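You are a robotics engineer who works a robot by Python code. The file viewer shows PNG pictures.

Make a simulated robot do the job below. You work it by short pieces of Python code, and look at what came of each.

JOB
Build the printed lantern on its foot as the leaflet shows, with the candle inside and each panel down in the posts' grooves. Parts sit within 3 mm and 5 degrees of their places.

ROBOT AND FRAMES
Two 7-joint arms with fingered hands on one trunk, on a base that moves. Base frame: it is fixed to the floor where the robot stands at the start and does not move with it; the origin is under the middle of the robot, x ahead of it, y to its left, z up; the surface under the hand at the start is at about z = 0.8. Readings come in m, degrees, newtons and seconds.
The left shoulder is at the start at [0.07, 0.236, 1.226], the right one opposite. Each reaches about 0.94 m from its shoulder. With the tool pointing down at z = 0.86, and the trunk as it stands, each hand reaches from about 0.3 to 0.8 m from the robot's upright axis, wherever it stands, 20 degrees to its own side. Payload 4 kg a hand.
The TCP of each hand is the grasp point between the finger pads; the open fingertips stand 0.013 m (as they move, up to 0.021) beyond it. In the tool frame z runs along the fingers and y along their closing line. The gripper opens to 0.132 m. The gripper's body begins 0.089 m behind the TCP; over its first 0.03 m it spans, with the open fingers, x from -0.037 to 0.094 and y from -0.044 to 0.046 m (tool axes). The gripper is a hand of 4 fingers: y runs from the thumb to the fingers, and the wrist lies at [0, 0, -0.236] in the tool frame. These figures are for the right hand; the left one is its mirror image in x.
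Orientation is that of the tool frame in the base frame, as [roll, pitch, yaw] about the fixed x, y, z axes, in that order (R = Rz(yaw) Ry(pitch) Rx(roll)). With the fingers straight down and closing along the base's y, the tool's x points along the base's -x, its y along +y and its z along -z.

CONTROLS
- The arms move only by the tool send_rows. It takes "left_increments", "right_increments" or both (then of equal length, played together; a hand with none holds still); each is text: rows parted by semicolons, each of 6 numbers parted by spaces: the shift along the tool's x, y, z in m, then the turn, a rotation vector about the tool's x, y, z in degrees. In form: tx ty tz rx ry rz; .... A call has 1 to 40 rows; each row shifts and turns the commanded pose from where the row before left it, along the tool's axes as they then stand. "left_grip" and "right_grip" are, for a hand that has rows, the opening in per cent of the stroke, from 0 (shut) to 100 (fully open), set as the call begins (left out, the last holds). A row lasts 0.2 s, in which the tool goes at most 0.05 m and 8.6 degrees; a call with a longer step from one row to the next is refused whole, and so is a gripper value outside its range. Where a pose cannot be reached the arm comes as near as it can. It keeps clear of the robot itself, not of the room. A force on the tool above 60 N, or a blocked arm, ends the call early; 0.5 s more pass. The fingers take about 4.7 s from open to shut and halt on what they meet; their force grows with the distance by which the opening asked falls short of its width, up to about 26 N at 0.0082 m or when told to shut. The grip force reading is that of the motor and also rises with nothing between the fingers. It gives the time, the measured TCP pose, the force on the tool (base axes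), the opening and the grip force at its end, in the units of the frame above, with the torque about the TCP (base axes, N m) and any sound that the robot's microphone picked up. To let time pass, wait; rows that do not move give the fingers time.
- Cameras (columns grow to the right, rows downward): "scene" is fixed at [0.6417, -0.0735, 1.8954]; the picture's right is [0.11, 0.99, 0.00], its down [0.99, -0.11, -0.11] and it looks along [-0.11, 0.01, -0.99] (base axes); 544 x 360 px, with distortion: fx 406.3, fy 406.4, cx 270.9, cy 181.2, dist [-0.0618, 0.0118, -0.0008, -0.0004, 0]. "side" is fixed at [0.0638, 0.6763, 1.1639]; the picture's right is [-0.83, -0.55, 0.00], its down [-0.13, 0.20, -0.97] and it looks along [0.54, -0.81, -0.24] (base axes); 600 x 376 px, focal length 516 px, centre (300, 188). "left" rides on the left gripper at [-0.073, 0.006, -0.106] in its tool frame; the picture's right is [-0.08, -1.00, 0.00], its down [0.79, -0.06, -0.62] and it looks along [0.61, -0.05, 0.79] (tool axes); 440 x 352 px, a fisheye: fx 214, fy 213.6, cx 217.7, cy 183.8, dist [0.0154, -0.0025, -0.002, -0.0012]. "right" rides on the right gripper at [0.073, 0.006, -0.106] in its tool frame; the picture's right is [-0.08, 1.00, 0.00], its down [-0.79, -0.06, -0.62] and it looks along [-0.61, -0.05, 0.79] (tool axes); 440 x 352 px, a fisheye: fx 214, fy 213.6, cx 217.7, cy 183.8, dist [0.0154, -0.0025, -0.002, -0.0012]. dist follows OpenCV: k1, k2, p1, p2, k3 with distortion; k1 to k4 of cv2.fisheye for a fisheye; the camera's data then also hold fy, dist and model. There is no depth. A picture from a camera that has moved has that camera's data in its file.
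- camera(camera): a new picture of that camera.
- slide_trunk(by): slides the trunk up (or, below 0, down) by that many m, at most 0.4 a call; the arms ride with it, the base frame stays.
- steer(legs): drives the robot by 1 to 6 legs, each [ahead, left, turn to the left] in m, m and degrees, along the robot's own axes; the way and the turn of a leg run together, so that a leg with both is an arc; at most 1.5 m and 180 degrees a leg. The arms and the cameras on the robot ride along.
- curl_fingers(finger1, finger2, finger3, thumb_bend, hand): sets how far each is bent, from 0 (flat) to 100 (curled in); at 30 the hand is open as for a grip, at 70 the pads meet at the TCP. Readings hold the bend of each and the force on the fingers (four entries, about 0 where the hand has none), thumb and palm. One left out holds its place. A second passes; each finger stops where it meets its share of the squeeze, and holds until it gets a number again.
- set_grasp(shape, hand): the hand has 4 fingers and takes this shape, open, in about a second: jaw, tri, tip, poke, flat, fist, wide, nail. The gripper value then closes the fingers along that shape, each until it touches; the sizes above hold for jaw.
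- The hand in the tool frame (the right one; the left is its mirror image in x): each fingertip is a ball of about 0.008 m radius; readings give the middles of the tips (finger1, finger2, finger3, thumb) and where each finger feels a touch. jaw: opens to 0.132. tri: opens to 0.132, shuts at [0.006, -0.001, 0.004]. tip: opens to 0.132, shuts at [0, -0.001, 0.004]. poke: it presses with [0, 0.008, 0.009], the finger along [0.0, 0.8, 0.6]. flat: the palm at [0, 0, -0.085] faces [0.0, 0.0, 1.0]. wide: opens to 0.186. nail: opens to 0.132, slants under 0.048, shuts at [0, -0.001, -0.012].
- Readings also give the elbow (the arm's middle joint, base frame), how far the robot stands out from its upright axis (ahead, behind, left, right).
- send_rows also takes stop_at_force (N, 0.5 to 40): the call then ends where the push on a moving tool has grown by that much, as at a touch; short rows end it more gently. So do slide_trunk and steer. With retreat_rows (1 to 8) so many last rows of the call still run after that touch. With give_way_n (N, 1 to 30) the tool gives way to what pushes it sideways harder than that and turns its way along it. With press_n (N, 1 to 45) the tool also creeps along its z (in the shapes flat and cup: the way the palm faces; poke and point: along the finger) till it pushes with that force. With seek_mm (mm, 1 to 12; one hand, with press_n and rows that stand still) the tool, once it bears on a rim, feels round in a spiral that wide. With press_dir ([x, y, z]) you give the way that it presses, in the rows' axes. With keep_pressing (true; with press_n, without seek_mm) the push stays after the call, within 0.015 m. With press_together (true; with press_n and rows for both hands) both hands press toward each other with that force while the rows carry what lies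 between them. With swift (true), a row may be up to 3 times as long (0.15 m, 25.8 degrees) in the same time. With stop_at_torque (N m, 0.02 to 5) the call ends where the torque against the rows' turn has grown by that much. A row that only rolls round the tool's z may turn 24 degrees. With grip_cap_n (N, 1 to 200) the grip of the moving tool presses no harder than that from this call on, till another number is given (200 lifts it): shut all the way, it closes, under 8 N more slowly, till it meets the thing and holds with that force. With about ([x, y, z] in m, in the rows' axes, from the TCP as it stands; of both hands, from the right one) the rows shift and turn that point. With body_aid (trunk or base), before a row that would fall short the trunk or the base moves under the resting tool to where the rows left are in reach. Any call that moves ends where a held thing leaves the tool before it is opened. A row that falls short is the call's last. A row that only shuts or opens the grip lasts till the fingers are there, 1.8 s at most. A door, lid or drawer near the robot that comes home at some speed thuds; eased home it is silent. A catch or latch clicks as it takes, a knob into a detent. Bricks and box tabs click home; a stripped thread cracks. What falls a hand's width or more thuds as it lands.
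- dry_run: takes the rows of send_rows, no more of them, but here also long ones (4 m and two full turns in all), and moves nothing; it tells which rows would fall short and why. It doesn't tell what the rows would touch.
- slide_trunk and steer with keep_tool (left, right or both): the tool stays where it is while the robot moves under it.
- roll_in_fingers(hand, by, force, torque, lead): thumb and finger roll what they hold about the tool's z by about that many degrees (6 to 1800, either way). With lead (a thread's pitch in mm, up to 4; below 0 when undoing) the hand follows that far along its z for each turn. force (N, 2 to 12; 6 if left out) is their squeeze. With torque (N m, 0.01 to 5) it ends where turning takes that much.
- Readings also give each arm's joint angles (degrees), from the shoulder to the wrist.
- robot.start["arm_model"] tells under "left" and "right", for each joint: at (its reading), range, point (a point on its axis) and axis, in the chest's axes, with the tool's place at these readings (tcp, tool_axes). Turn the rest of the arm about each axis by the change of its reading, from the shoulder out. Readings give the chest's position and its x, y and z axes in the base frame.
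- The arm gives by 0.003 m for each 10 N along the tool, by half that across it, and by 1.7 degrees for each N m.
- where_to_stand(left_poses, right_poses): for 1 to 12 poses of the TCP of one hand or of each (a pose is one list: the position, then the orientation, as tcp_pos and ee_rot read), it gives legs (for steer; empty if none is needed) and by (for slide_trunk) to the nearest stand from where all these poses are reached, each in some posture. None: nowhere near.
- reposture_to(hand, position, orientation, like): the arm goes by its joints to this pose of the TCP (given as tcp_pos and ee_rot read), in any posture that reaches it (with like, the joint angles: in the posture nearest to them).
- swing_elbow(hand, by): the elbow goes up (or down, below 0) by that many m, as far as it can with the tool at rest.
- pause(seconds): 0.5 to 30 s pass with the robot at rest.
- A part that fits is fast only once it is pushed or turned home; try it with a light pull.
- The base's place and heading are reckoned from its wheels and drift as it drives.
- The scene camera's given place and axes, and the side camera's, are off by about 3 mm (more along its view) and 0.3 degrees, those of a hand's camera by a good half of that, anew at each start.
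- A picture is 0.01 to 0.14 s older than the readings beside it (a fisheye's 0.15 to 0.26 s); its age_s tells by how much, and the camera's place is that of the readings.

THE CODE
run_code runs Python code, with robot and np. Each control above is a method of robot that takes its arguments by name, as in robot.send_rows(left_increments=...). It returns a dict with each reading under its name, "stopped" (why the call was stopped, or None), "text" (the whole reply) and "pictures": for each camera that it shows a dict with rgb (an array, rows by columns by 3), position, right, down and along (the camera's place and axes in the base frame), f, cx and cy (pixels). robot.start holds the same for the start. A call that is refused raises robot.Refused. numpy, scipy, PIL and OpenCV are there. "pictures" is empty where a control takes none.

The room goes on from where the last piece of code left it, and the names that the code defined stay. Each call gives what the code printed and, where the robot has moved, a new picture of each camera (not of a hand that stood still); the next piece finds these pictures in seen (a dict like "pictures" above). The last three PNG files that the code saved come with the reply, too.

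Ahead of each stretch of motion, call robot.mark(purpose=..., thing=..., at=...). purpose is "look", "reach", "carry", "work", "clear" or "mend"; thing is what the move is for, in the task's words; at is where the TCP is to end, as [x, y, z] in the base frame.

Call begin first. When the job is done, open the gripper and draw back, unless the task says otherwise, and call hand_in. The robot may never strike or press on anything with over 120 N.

Request:
begin()

```text
The code runs in /workdir/runs/start0.
t: 0.0
left_tcp_pos: [0.5226, 0.204, 1.0949]
left_ee_rot: [-180.0, -0.1, 179.9]
left_ft_force: [0.0, -0.1, -1.0]
left_wrist_torque: [0.01, 0.03, -0.01]
left_width: 0.1318
left_grasp_force: 0.0
left_shape: jaw
left_bend: [30.0, 30.0, 30.0, 30.0]
left_finger forces: [0.0, 0.0, 0.0, 0.0, 0.1, 0.0]
left_fingertips: [[-0.0225, 0.0744, 0.0054], [0.0001, 0.0739, 0.0053], [0.0227, 0.0742, 0.0046], [-0.0001, -0.0752, 0.0044]]
left_joint angles: [130.0, 34.5, -114.6, 101.3, -83.7, 31.3, -118.6]
left_elbow: [0.3132, 0.4111, 1.4123]
right_tcp_pos: [0.4488, -0.1827, 1.0994]
right_ee_rot: [179.9, 0.0, -180.0]
right_ft_force: [0.5, 0.1, -0.1]
right_wrist_torque: [-0.02, 0.02, 0.0]
right_width: 0.1319
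right_grasp_force: 0.0
right_shape: jaw
right_bend: [30.0, 30.0, 30.0, 30.0]
right_finger forces: [0.0, 0.1, 0.1, 0.0, 0.0, 0.1]
right_fingertips: [[0.0229, 0.0741, 0.0058], [-0.0004, 0.074, 0.0049], [-0.0234, 0.0743, 0.0046], [-0.0005, -0.0751, 0.0041]]
right_joint angles: [131.9, 39.1, -108.1, 117.8, -83.7, 32.3, 75.3]
right_elbow: [0.2893, -0.431, 1.4121]
trunk travel left (down, up): [-0.705, 0.235]
robot x, y, heading: [-0.0003, 0.0015, -0.0]
stands out: [0.622, 0.288, 0.488, 0.506]
chest position: [0.0042, 0.0004, 1.226]
chest axes: [[1.0, 0.0, -0.0035], [0.0, 1.0, 0.0], [0.0035, 0.0, 1.0]]
at 0 s; pictures: scene, right, left, side
```

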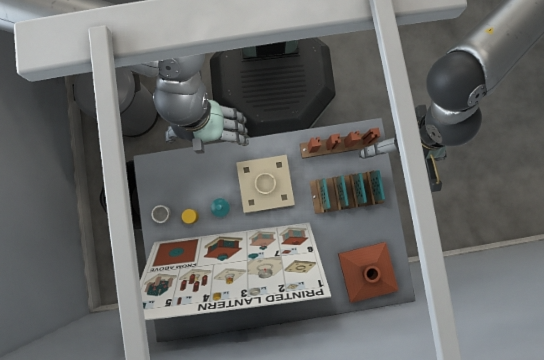

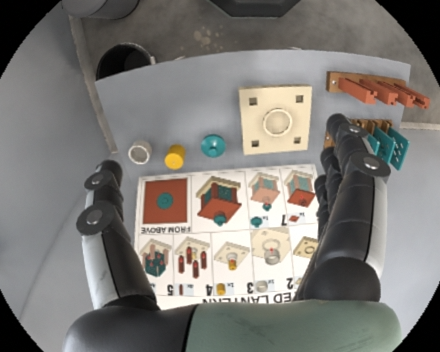

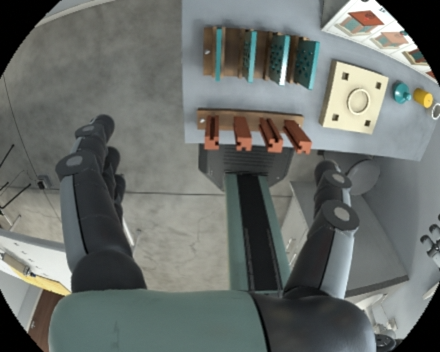

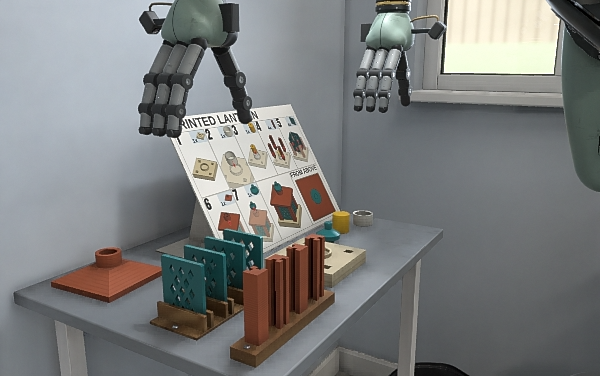

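```python
import cv2, os
from PIL import Image
print(os.getcwd())
P0=robot.start['pictures']
for k,v in P0.items():
    print(k,{a:(b if a!='rgb' else b.shape) for a,b in v.items()})
def crop(pic,box,s,name,rot=False):
    im=pic['rgb'] if isinstance(pic,dict) else pic
    c=im[box[1]:box[3],box[0]:box[2]]
    c=cv2.resize(c,None,fx=s,fy=s,interpolation=cv2.INTER_CUBIC)
    if rot: c=c[::-1,::-1]
    Image.fromarray(np.ascontiguousarray(c)).save(name)
crop(P0['scene'],(125,110,425,345),4,'a.png',True)
crop(P0['right'],(120,150,340,320),6,'b.png',True)
crop(P0['side'],(130,90,390,376),4,'c.png')
print(robot.start.keys())
print(robot.start['arm_model'])
```

```text
/workdir/runs/start0
scene {'position': array([ 0.6417, -0.0735,  1.8954]), 'right': array([0.1079, 0.9942, 0.    ]), 'down': array([ 0.9879, -0.1073, -0.1122]), 'along': array([-0.1116,  0.0121, -0.9937]), 'f': 406.3, 'cx': 270.9, 'cy': 181.2, 'fy': 406.4, 'dist': array([-0.0618,  0.0118, -0.0008, -0.0004,  0.    ]), 'model': 'radial', 'age_s': 0.05, 'rgb': (360, 544, 3)}
right {'position': array([ 0.375 , -0.1795,  1.2054]), 'right': array([7.83e-02, 9.97e-01, 3.00e-04]), 'down': array([ 0.7852, -0.0618,  0.6162]), 'along': array([ 0.6143, -0.048 , -0.7876]), 'f': 214.0, 'cx': 217.7, 'cy': 183.8, 'fy': 213.6, 'dist': array([ 0.0154, -0.0025, -0.002 , -0.0012]), 'model': 'fisheye', 'age_s': 0.206, 'rgb': (352, 440, 3)}
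left {'position': array([0.5962, 0.2098, 1.2022]), 'right': array([ 7.870e-02, -9.969e-01, -3.000e-04]), 'down': array([-0.7838, -0.0621,  0.6179]), 'along': array([-0.616 , -0.0485, -0.7863]), 'f': 214.0, 'cx': 217.7, 'cy': 183.8, 'fy': 213.6, 'dist': array([ 0.0154, -0.0025, -0.002 , -0.0012]), 'model': 'fisheye', 'age_s': 0.189, 'rgb': (352, 440, 3)}
side {'position': array([0.0638, 0.6763, 1.1639]), 'right': array([-0.8321, -0.5546,  0.    ]), 'down': array([-0.1309,  0.1963, -0.9718]), 'along': array([ 0.539 , -0.8086, -0.236 ]), 'f': 516.5, 'cx': 300.0, 'cy': 188.0, 'age_s': 0.022, 'rgb': (376, 600, 3)}
dict_keys(['stopped', 'text', 't', 'left_tcp_pos', 'left_ee_rot', 'left_ft_force', 'left_wrist_torque', 'left_width', 'left_grasp_force', 'left_shape', 'left_bend', 'left_finger forces', 'left_fingertips', 'left_joint angles', 'left_elbow', 'right_tcp_pos', 'right_ee_rot', 'right_ft_force', 'right_wrist_torque', 'right_width', 'right_grasp_force', 'right_shape', 'right_bend', 'right_finger forces', 'right_fingertips', 'right_joint angles', 'right_elbow', 'trunk travel left (down, up)', 'robot x, y, heading', 'stands out', 'chest position', 'chest axes', 'pictures', 'arm_model'])
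{'left': {'at': [129.97, 34.48, -114.62, 101.27, -83.72, 31.32, -118.56], 'range': [[-66.0, 170.0], [-23.0, 147.0], [-147.0, 147.0], [2.0, 144.0], [-84.0, 84.0], [-115.0, 115.0], [-172.0, 172.0]], 'point': [[0.0658, 0.1623, 0.0005], [0.0658, 0.2355, 0.0005], [0.1314, 0.2945, 0.0559], [0.3053, 0.4086, 0.1856], [0.4762, 0.1846, 0.1767], [0.5124, 0.2041, 0.1099], [0.5127, 0.2041, 0.0549]], 'axis': [[0.0, -1.0, 0.0], [-0.6451, 0.0, 0.7641], [-0.6299, -0.5661, -0.5317], [0.4062, 0.3434, -0.8468], [-0.7471, -0.4088, -0.5242], [-0.4786, 0.878, -0.0026], [-0.0058, -0.0002, 1.0]], 'slides': [False, False, False, False, False, False, False], 'tcp': [0.5138, 0.2041, -0.1264], 'tool_axes': [[-1.0, -0.0006, -0.0058], [-0.0006, 1.0, 0.0002], [0.0058, 0.0002, -1.0]]}, 'right': {'at': [131.9, 39.14, -108.14, 117.78, -83.69, 32.34, 75.28], 'range': [[-66.0, 170.0], [-23.0, 147.0], [-147.0, 147.0], [2.0, 144.0], [-84.0, 84.0], [-115.0, 115.0], [-172.0, 172.0]], 'point': [[0.0658, -0.1623, 0.0005], [0.0658, -0.2355, 0.0005], [0.1257, -0.3013, 0.0547], [0.2862, -0.4316, 0.1865], [0.3987, -0.1733, 0.178], [0.4396, -0.1839, 0.1119], [0.44, -0.1839, 0.0569]], 'axis': [[0.0, -1.0, 0.0], [0.6704, 0.0, -0.742], [0.5755, -0.6312, 0.52], [-0.4913, 0.2415, 0.8369], [0.8139, -0.2149, 0.5398], [0.2544, 0.9671, 0.0016], [0.0061, 0.0001, -1.0]], 'slides': [False, False, False, False, False, False, False], 'tcp': [0.4411, -0.1839, -0.1244], 'tool_axes': [[-1.0, 0.0002, -0.0061], [0.0002, 1.0, 0.0001], [0.0061, 0.0001, -1.0]]}}
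at 0 s; pictures: a.png, b.png, c.png
```

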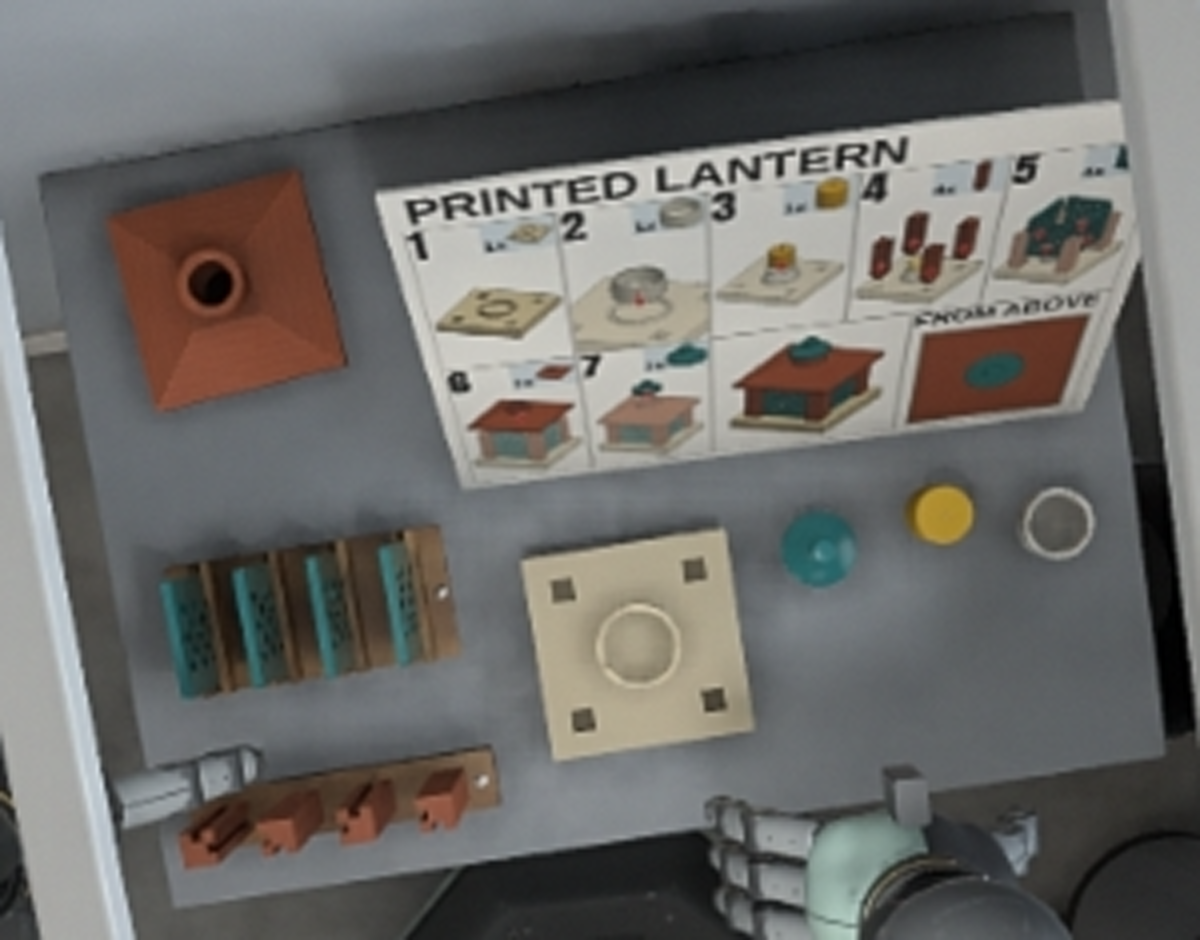

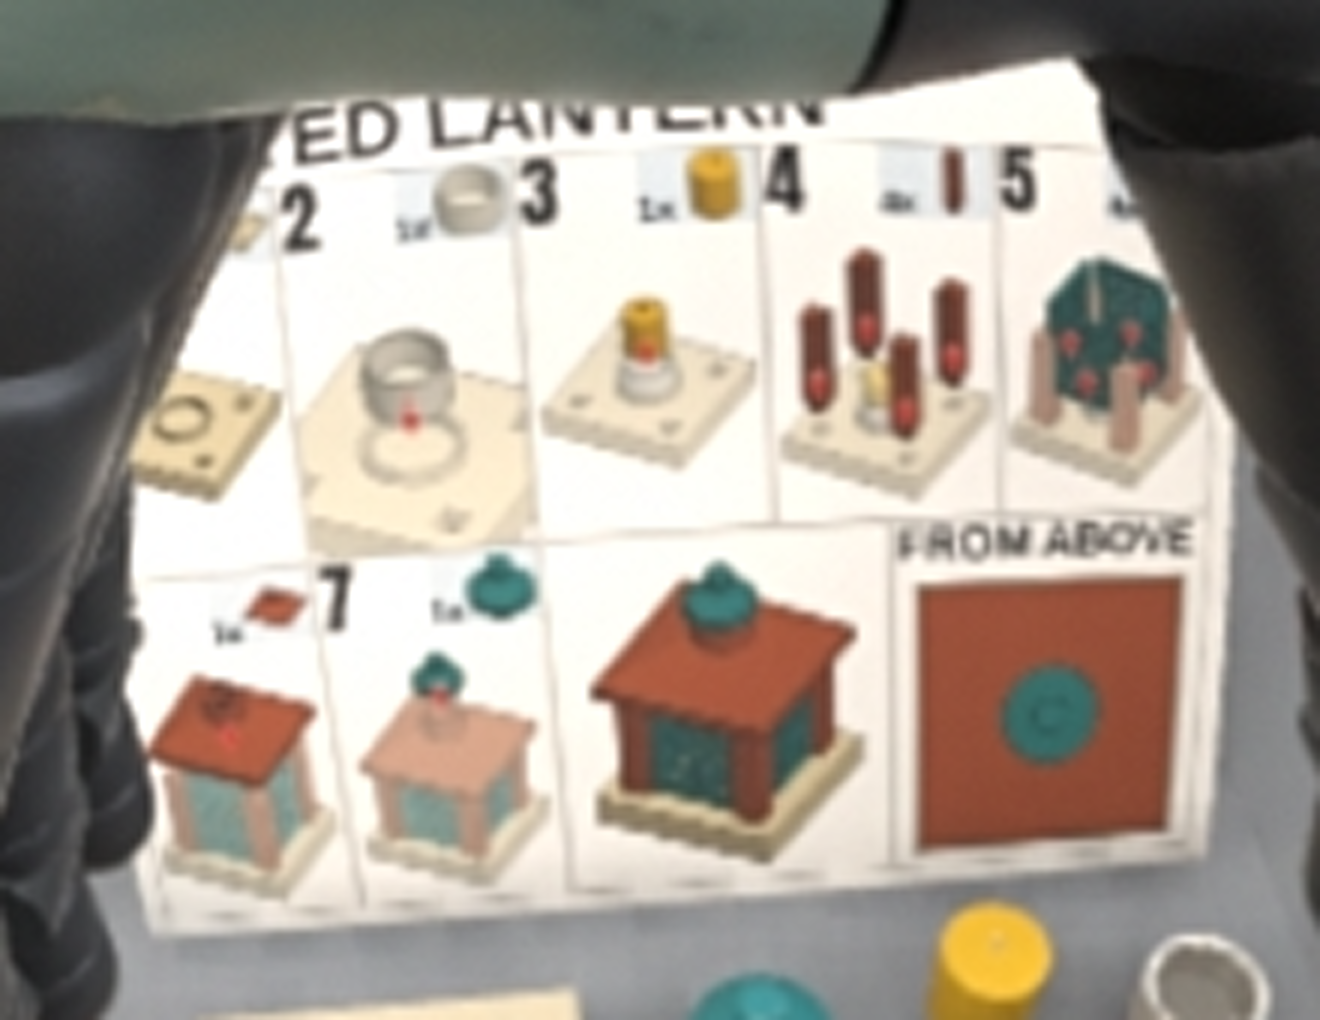

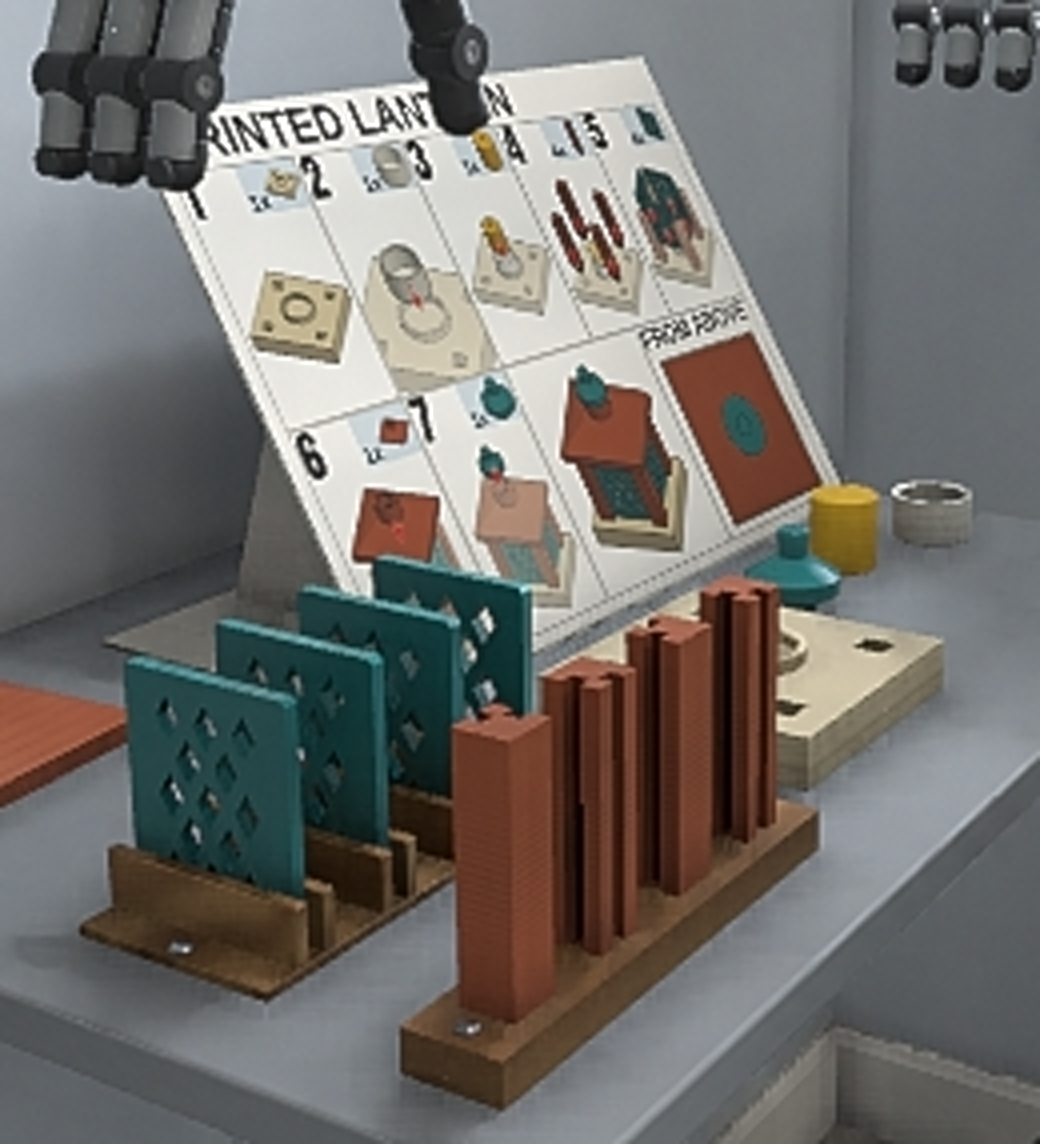

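```python
from scipy.spatial.transform import Rotation as Ro
from scipy.optimize import least_squares
np.set_printoptions(precision=4,suppress=True,linewidth=150)
def camR(p):
    R=np.array([p['right'],p['down'],p['along']],float)
    u,s,vt=np.linalg.svd(R); return u@vt
def proj(p,X):
    X=np.asarray(X,float); sh=X.shape[:-1]
    c=(X.reshape(-1,3)-p['position'])@camR(p).T
    f=p['f']; fy=p.get('fy',f); m=p.get('model')
    if m=='fisheye':
        r=np.hypot(c[:,0],c[:,1])+1e-12; th=np.arctan2(r,c[:,2]); k=p['dist']
        td=th*(1+k[0]*th**2+k[1]*th**4+k[2]*th**6+k[3]*th**8)
        x=c[:,0]/r*td; y=c[:,1]/r*td
    else:
        x=c[:,0]/c[:,2]; y=c[:,1]/c[:,2]
        if m=='radial':
            k1,k2,p1,p2,k3=p['dist']; r2=x*x+y*y; d=1+k1*r2+k2*r2*r2+k3*r2**3
            x,y=x*d+2*p1*x*y+p2*(r2+2*x*x), y*d+p1*(r2+2*y*y)+2*p2*x*y
    return np.stack([x*f+p['cx'],y*fy+p['cy']],-1).reshape(sh+(2,))
def ray(p,uv):
    uv=np.asarray(uv,float); sh=uv.shape[:-1]; uv=uv.reshape(-1,2)
    f=p['f']; fy=p.get('fy',f); m=p.get('model')
    x=(uv[:,0]-p['cx'])/f; y=(uv[:,1]-p['cy'])/fy
    if m=='fisheye':
        td=np.hypot(x,y)+1e-12; th=td.copy(); k=p['dist']
        for i in range(20): th=td/(1+k[0]*th**2+k[1]*th**4+k[2]*th**6+k[3]*th**8)
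        c=np.stack([x/td*np.sin(th),y/td*np.sin(th),np.cos(th)],-1)
    else:
        if m=='radial':
            k1,k2,p1,p2,k3=p['dist']; x0,y0=x.copy(),y.copy()
            for i in range(20):
                r2=x*x+y*y; d=1+k1*r2+k2*r2*r2+k3*r2**3
                x,y=(x0-(2*p1*x*y+p2*(r2+2*x*x)))/d,(y0-(p1*(r2+2*y*y)+2*p2*x*y))/d
        c=np.stack([x,y,np.ones_like(x)],-1); c/=np.linalg.norm(c,axis=1,keepdims=True)
    return (c@camR(p)).reshape(sh+(3,))
def onz(p,uv,z):
    d=ray(p,uv); t=(z-p['position'][2])/d[...,2]
    return p['position']+d*t[...,None]
def tri(obs):
    A=np.zeros((3,3));b=np.zeros(3)
    for p,uv in obs:
        d=ray(p,uv); M=np.eye(3)-np.outer(d,d); A+=M; b+=M@p['position']
    X=np.linalg.solve(A,b)
    r=least_squares(lambda X:np.concatenate([proj(p,X)-uv for p,uv in obs]),X)
    return r.x,r.fun
def zoom(pic,box,s,name,pts=None,lines=None,step=10,gamma=1.0):
    im=pic['rgb']
    c=im[box[1]:box[3],box[0]:box[2]]
    if gamma!=1: c=(255*(c/255.)**gamma).astype(np.uint8)
    c=cv2.resize(c,None,fx=s,fy=s,interpolation=cv2.INTER_CUBIC).copy()
    T=lambda q:(int(round((q[0]-box[0]+.5)*s-.5)),int(round((q[1]-box[1]+.5)*s-.5)))
    for u in range((box[0]//step+1)*step,box[2],step):
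        x=T((u,0))[0]; cv2.line(c,(x,0),(x,8),(255,255,0),1); cv2.putText(c,str(u),(x-12,20),0,0.4,(255,255,0),1)
        for v in range((box[1]//step+1)*step,box[3],step):
            cv2.circle(c,T((u,v)),1,(255,255,0),-1)
    for v in range((box[1]//step+1)*step,box[3],step):
        y=T((0,v))[1]; cv2.line(c,(0,y),(8,y),(255,255,0),1); cv2.putText(c,str(v),(10,y+4),0,0.4,(255,255,0),1)
    if pts is not None:
        for q in proj(pic,np.array(pts)): cv2.drawMarker(c,T(q),(255,0,255),cv2.MARKER_CROSS,9,1)
    if lines is not None:
        for L in lines:
            L=np.array(L); 
            Ls=np.concatenate([np.linspace(L[i],L[i+1],4) for i in range(len(L)-1)])
            q=proj(pic,Ls)
            for i in range(len(q)-1): cv2.line(c,T(q[i]),T(q[i+1]),(0,255,0),1,cv2.LINE_AA)
    if name: Image.fromarray(c).save(name)
    return c
def ortho(pic,z,xr,yr,res,name=None,step=0.01,lines=None,gamma=1.0):
    # view from above: up = +x, left = +y
    xs=np.arange(xr[1],xr[0],-res); ys=np.arange(yr[1],yr[0],-res)
    X,Y=np.meshgrid(xs,ys,indexing='ij')
    q=proj(pic,np.stack([X,Y,np.full_like(X,z)],-1)).astype(np.float32)
    c=cv2.remap(pic['rgb'],q[...,0],q[...,1],cv2.INTER_CUBIC)
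    if gamma!=1: c=(255*(c/255.)**gamma).astype(np.uint8)
    T=lambda x,y:(int(round((yr[1]-y)/res)),int(round((xr[1]-x)/res)))
    gx=np.arange(np.ceil(xr[0]/step),xr[1]/step)*step; gy=np.arange(np.ceil(yr[0]/step),yr[1]/step)*step
    for x in gx:
        cv2.putText(c,'%d'%round(x*1000),(2,T(x,0)[1]+4),0,0.4,(255,255,0),1)
        for y in gy: cv2.circle(c,T(x,y),1,(255,0,255),-1)
    for y in gy: cv2.putText(c,'%d'%round(y*1000),(T(0,y)[0]-12,12),0,0.4,(255,255,0),1)
    if lines is not None:
        for L in lines:
            for i in range(len(L)-1): cv2.line(c,T(*L[i][:2]),T(*L[i+1][:2]),(0,255,0),1,cv2.LINE_AA)
    if name: Image.fromarray(c).save(name)
    return c
zoom(P0['left'],(190,15,440,175),5,'a.png')
zoom(P0['right'],(120,60,440,185),4,'b.png')
zoom(P0['scene'],(220,115,400,230),7,'c.png')
```

```text
at 0 s; pictures: a.png, b.png, c.png
```

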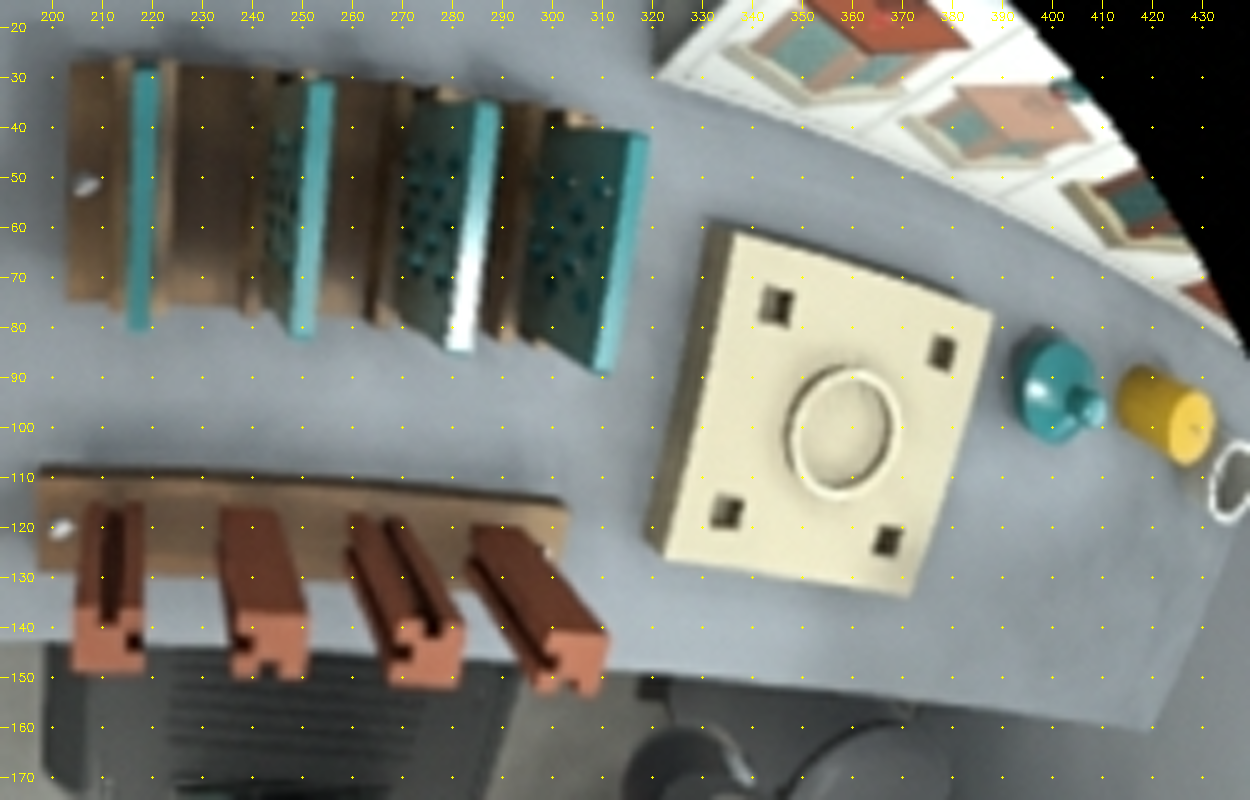

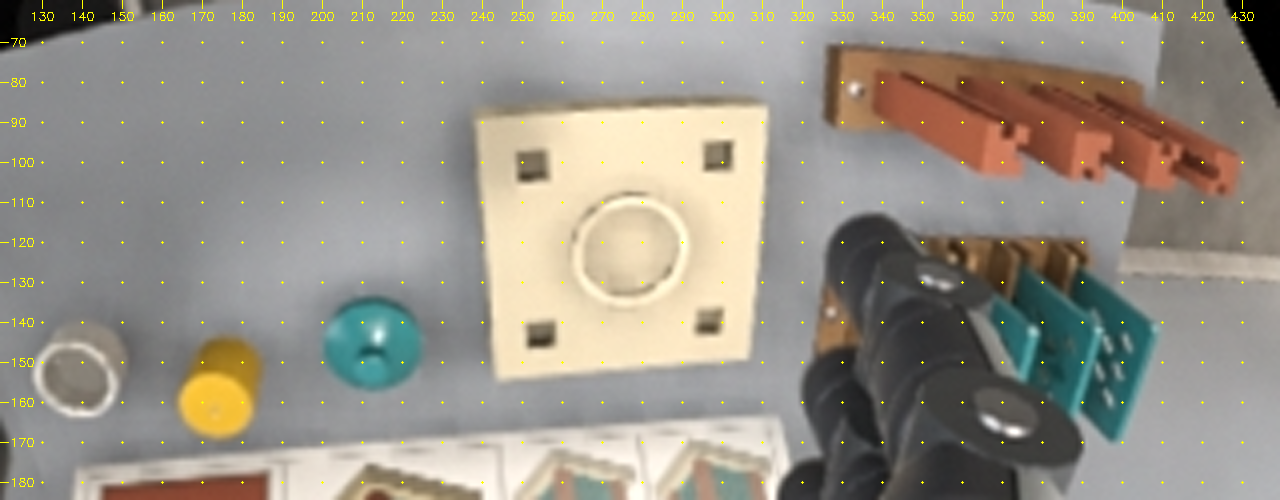

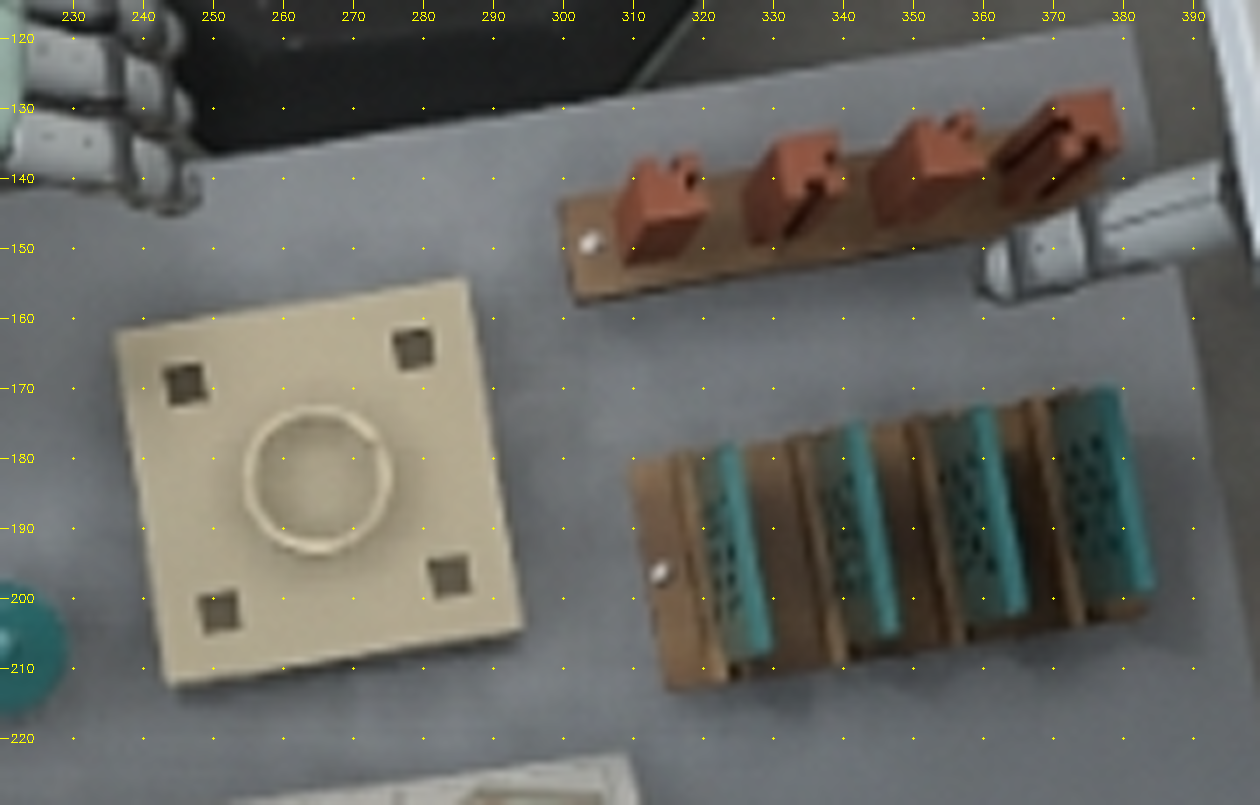

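```python
zoom(P0['side'],(220,195,390,320),7,'a.png')
zoom(P0['side'],(140,220,345,376),6,'b.png')
zoom(P0['side'],(40,230,180,320),8,'c.png')
```

```text
at 0 s; pictures: a.png, b.png, c.png
```

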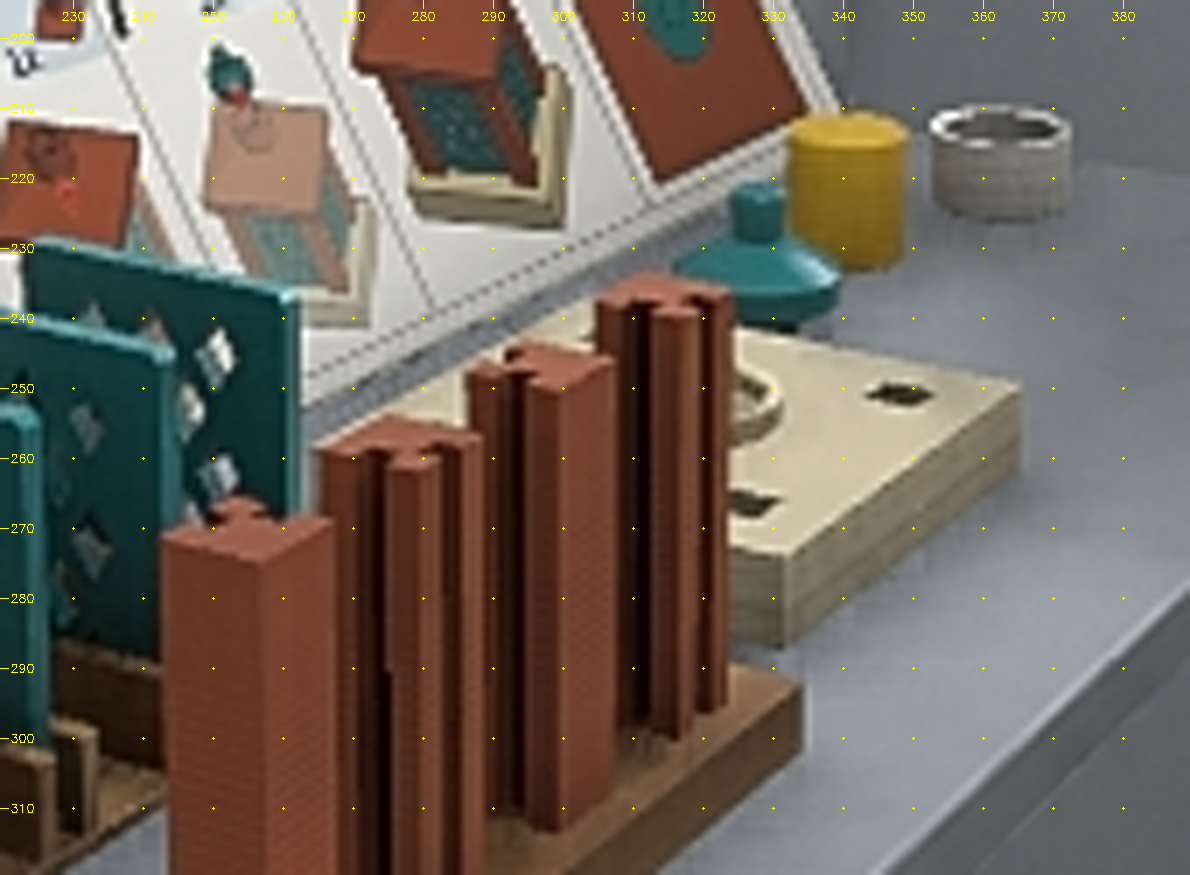

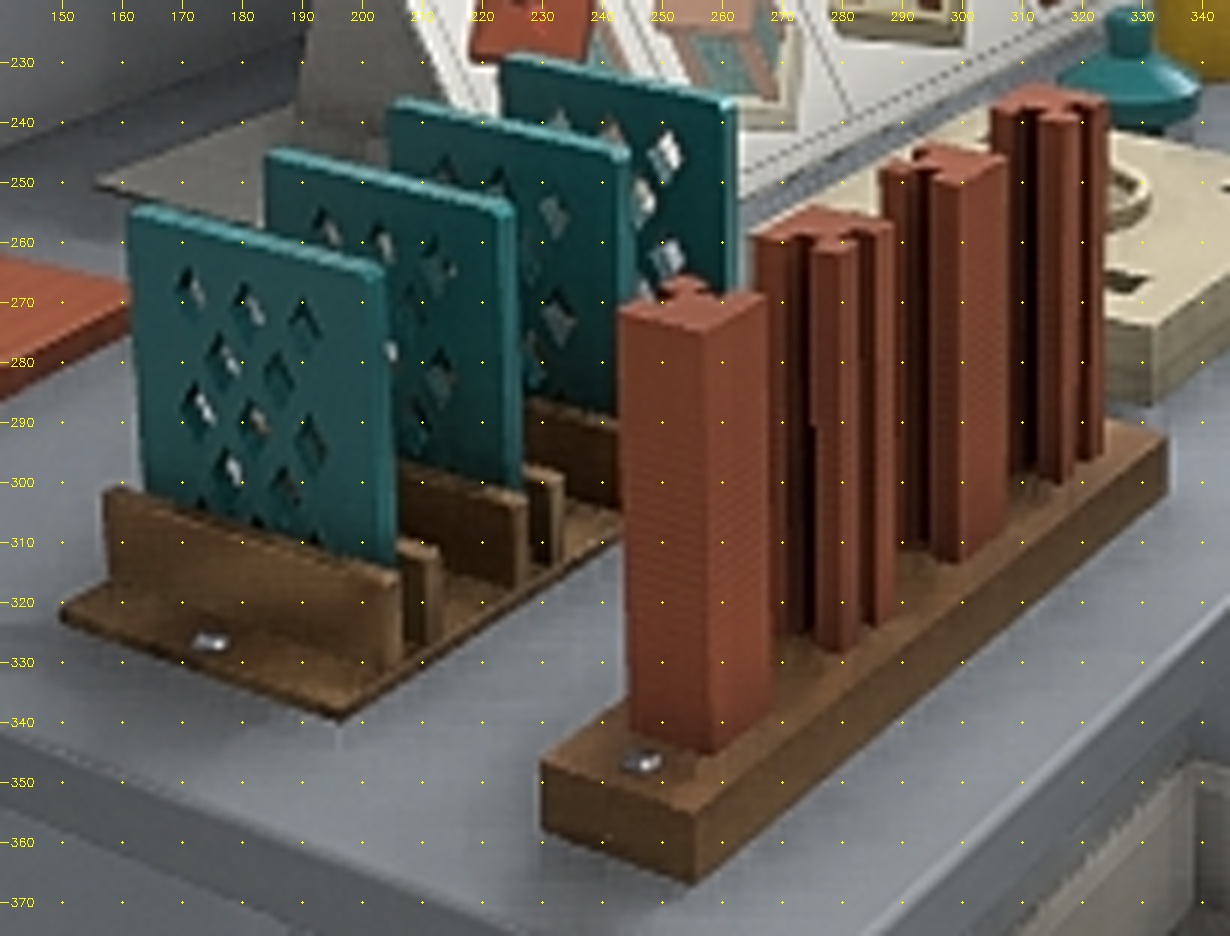

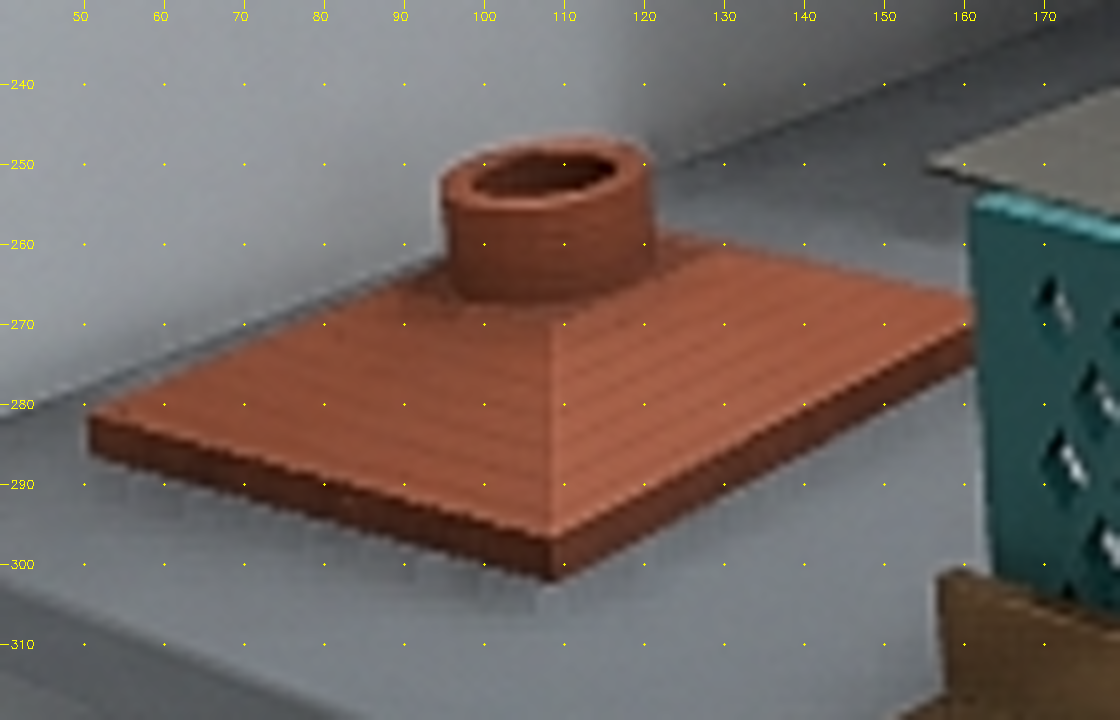

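```python
def Z(box,s): return lambda x,y:np.array([box[0]+(x+.5)/s-.5,box[1]+(y+.5)/s-.5])
zl=Z((190,15),5); zr=Z((120,60),4); zs=Z((220,115),7); za=Z((220,195),7); zb=Z((140,220),6); zc=Z((40,230),8)
F={
'f++':dict(left=zl(735,232),right=zr(749,358),scene=zs(523,628)),
'f+-':dict(left=zl(994,314),right=zr(497,381),scene=zs(167,686)),
'f--':dict(left=zl(910,598),right=zr(475,116),scene=zs(114,332),side=za(1021,384)),
'f-+':dict(left=zl(663,557),right=zr(768,104),scene=zs(467,277),side=za(785,556)),
'h++':dict(left=zl(776,304),right=zr(709,321),scene=zs(449,576)),
'h+-':dict(left=zl(941,353),right=zr(540,334),scene=zs(219,611)),
'h--':dict(left=zl(887,540),right=zr(532,165),scene=zs(185,384),side=za(900,394)),
'h-+':dict(left=zl(726,511),right=zr(718,155),scene=zs(413,348),side=za(745,503)),
'screwP-':dict(right=zr(856,89),scene=zs(590,243)),
'screwP+':dict(left=zl(62,528),side=zb(641,762)),
'screwN+':dict(left=zl(86,185),side=zb(210,641)),
'screwN-':dict(right=zr(831,312),scene=zs(660,572)),
'p0':dict(left=zl(573,663),right=zr(1005,150),scene=zs(673,187),side=za(665,294)),
'p1':dict(left=zl(426,654),right=zr(1090,155),scene=zs(810,164),side=za(542,364)),
'p2':dict(left=zl(270,646),right=zr(1160,166),scene=zs(947,145),side=za(400,443)),
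'p3':dict(left=zl(109,641),right=zr(1222,172),scene=zs(1085,123),side=za(248,528)),
'candle':dict(left=zl(1193,427),right=zr(216,405),side=za(849,131)),
'cup':dict(right=zr(77,378),side=za(1001,126),left=zl(1234,482)),
'knob':dict(left=zl(1094,411),right=zr(372,364),side=za(757,189)),
'n0-':dict(left=zl(604,372),scene=zs(728,444),side=zb(731,101)),
'n0+':dict(left=zl(639,133),scene=zs(762,653),side=zb(510,57)),
'n3-':dict(left=zl(139,333),scene=zs(1104,387),side=zb(374,265)),
'n3+':dict(left=zl(147,68),scene=zs(1142,592),side=zb(141,208)),
}
for k,o in F.items():
    X,r=tri([(P0[c],uv) for c,uv in o.items()]); print(k,X,np.round(r,1))
cams=['left','right','scene','side']
def corr(p,d):
    q=dict(p); R=camR(p)
    q['position']=p['position']+R.T@d[:3]
    R2=Ro.from_rotvec(d[3:]).as_matrix()@R
    q['right'],q['down'],q['along']=R2
    return q
keys=list(F)
X0=np.array([tri([(P0[c],uv) for c,uv in F[k].items()])[0] for k in keys])
sig={c:np.array([.003,.003,.005]+[np.radians(.3)]*3)*(0.55 if c in('left','right') else 1)*0.8 for c in cams}
def res(v):
    D={c:v[6*i:6*i+6] for i,c in enumerate(cams)}; X=v[24:].reshape(-1,3)
    Q={c:corr(P0[c],D[c]) for c in cams}
    r=[D[c]/sig[c] for c in cams]
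    for k,x in zip(keys,X):
        for c,uv in F[k].items(): r.append((proj(Q[c],x)-uv)/0.35)
    return np.concatenate(r)
s=least_squares(res,np.r_[np.zeros(24),X0.ravel()],x_scale=0.001)
D={c:s.x[6*i:6*i+6] for i,c in enumerate(cams)}
print(D, np.sqrt(np.mean(s.fun**2)))
XX=dict(zip(keys,s.x[24:].reshape(-1,3)))
for k in keys: print(k,XX[k])
```

```text
f++ [ 0.5954 -0.0058  0.8232] [-0.8  2.1 -0.2  0.5  0.2  2.5]
f+- [ 0.6018 -0.1422  0.823 ] [-0.8  1.8  0.3  0.1 -0.1  2.2]
f-- [ 0.4649 -0.149   0.8241] [-0.9  1.9  0.4  1.4 -0.2  1.8  1.   0.6]
f-+ [ 0.4593 -0.0124  0.8246] [-0.7  2.6 -0.1  1.5 -0.   2.1  0.4  0.7]
h++ [ 0.5728 -0.0314  0.8222] [-0.9  2.1 -0.2  0.4  0.2  2.4]
h+- [ 0.5763 -0.12    0.8215] [-0.8  1.9  0.2  0.1 -0.1  2.4]
h-- [ 0.4886 -0.1238  0.8238] [-0.5  2.2  0.4  1.  -0.1  2.2  0.6  0.8]
h-+ [ 0.4845 -0.0356  0.8243] [-0.4  2.5 -0.   1.1  0.1  2.2  0.2  0.7]
screwP- [0.446  0.036  0.8215] [ 0.3 -0.3 -0.3  0.4]
screwP+ [0.4447 0.2273 0.8163] [ 0.4  0.4 -0.3  0.1]
screwN+ [0.5746 0.227  0.8048] [ 0.1  0.1 -0.1  0. ]
screwN- [0.5738 0.0485 0.8085] [ 0.5 -0.3 -0.5  0.5]
p0 [0.4497 0.0588 0.9119] [-0.6  2.6 -0.8  1.1  0.1  2.  -0.1  0.7]
p1 [0.447  0.1087 0.9118] [-0.3  2.6 -0.8  1.3  0.4  2.1  0.1  0.8]
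p2 [0.4457 0.1582 0.9117] [-0.1  2.  -0.5  1.   0.6  2.2  0.3  0.7]
p3 [0.4431 0.2076 0.9121] [-0.1  2.3 -0.7  1.4  0.4  2.2  0.3  0.8]
candle [ 0.598  -0.2878  0.8377] [-0.5  1.1 -0.1  1.2 -0.1  0.8]
cup [ 0.5829 -0.3658  0.8224] [ 0.1  1.3  0.1  0.9 -0.4  1.1]
knob [ 0.5814 -0.2052  0.8415] [-0.4  1.6  0.2  2.2  0.4  1.5]
n0- [0.5431 0.0681 0.8976] [-0.3  2.2 -0.1  3.  -0.5  0.2]
n0+ [0.6169 0.0723 0.8977] [-0.   2.1  0.4  2.6 -0.7  0.1]
n3- [0.5368 0.2054 0.8994] [0.1 1.5 0.7 2.6 0.1 0.2]
n3+ [0.6108 0.2088 0.8988] [ 0.4  2.1  0.6  2.7 -0.7 -0.1]
{'left': array([ 0.0002,  0.0019,  0.0018,  0.0017,  0.0021, -0.0017]), 'right': array([ 0.0004,  0.0006,  0.0039,  0.0016, -0.0006,  0.0011]), 'scene': array([-0.0004,  0.0014, -0.0041,  0.0048, -0.    , -0.0005]), 'side': array([-0.0006,  0.0011, -0.0003,  0.0015, -0.0005,  0.0047])} 0.5735914372739183
f++ [ 0.596  -0.0065  0.8234]
f+- [ 0.6027 -0.1426  0.8238]
f-- [ 0.4659 -0.1494  0.8228]
f-+ [ 0.4599 -0.0128  0.823 ]
h++ [ 0.5735 -0.032   0.8227]
h+- [ 0.5772 -0.1204  0.8225]
h-- [ 0.4895 -0.1243  0.8225]
h-+ [ 0.4851 -0.0361  0.8227]
screwP- [0.4503 0.0368 0.8166]
screwP+ [0.4421 0.2286 0.8151]
screwN+ [0.5722 0.2278 0.8025]
screwN- [0.5792 0.0497 0.8028]
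p0 [0.4501 0.0585 0.9106]
p1 [0.4473 0.1086 0.9104]
p2 [0.4458 0.1583 0.9101]
p3 [0.443  0.2078 0.9105]
candle [ 0.5967 -0.2861  0.8382]
cup [ 0.5816 -0.3633  0.8233]
knob [ 0.5804 -0.2043  0.8415]
n0- [0.5424 0.0678 0.8955]
n0+ [0.6166 0.0714 0.8945]
n3- [0.5359 0.2058 0.897 ]
n3+ [0.6103 0.2089 0.8954]
at 0 s; pictures: none, as the robot has not moved
```

```python
Q0={c:corr(P0[c],D[c]) for c in cams}
a=ortho(Q0['left'],0.910,(0.42,0.48),(0.03,0.24),0.00016)
b=ortho(Q0['scene'],0.910,(0.42,0.48),(0.03,0.24),0.00016)
c=ortho(Q0['right'],0.910,(0.42,0.48),(0.03,0.24),0.00016)
Image.fromarray(np.vstack([a,b,c])).save('a.png')
a=ortho(Q0['left'],0.896,(0.52,0.63),(0.03,0.24),0.0002)
b=ortho(Q0['scene'],0.896,(0.52,0.63),(0.03,0.24),0.0002)
Image.fromarray(np.vstack([a,b])).save('b.png')
a=ortho(Q0['right'],0.823,(0.45,0.63),(-0.40,0.0),0.0003,step=0.02)
b=ortho(Q0['scene'],0.823,(0.45,0.63),(-0.40,0.0),0.0003,step=0.02)
Image.fromarray(np.vstack([a,b])).save('c.png')
```

```text
at 0 s; pictures: a.png, b.png, c.png
```

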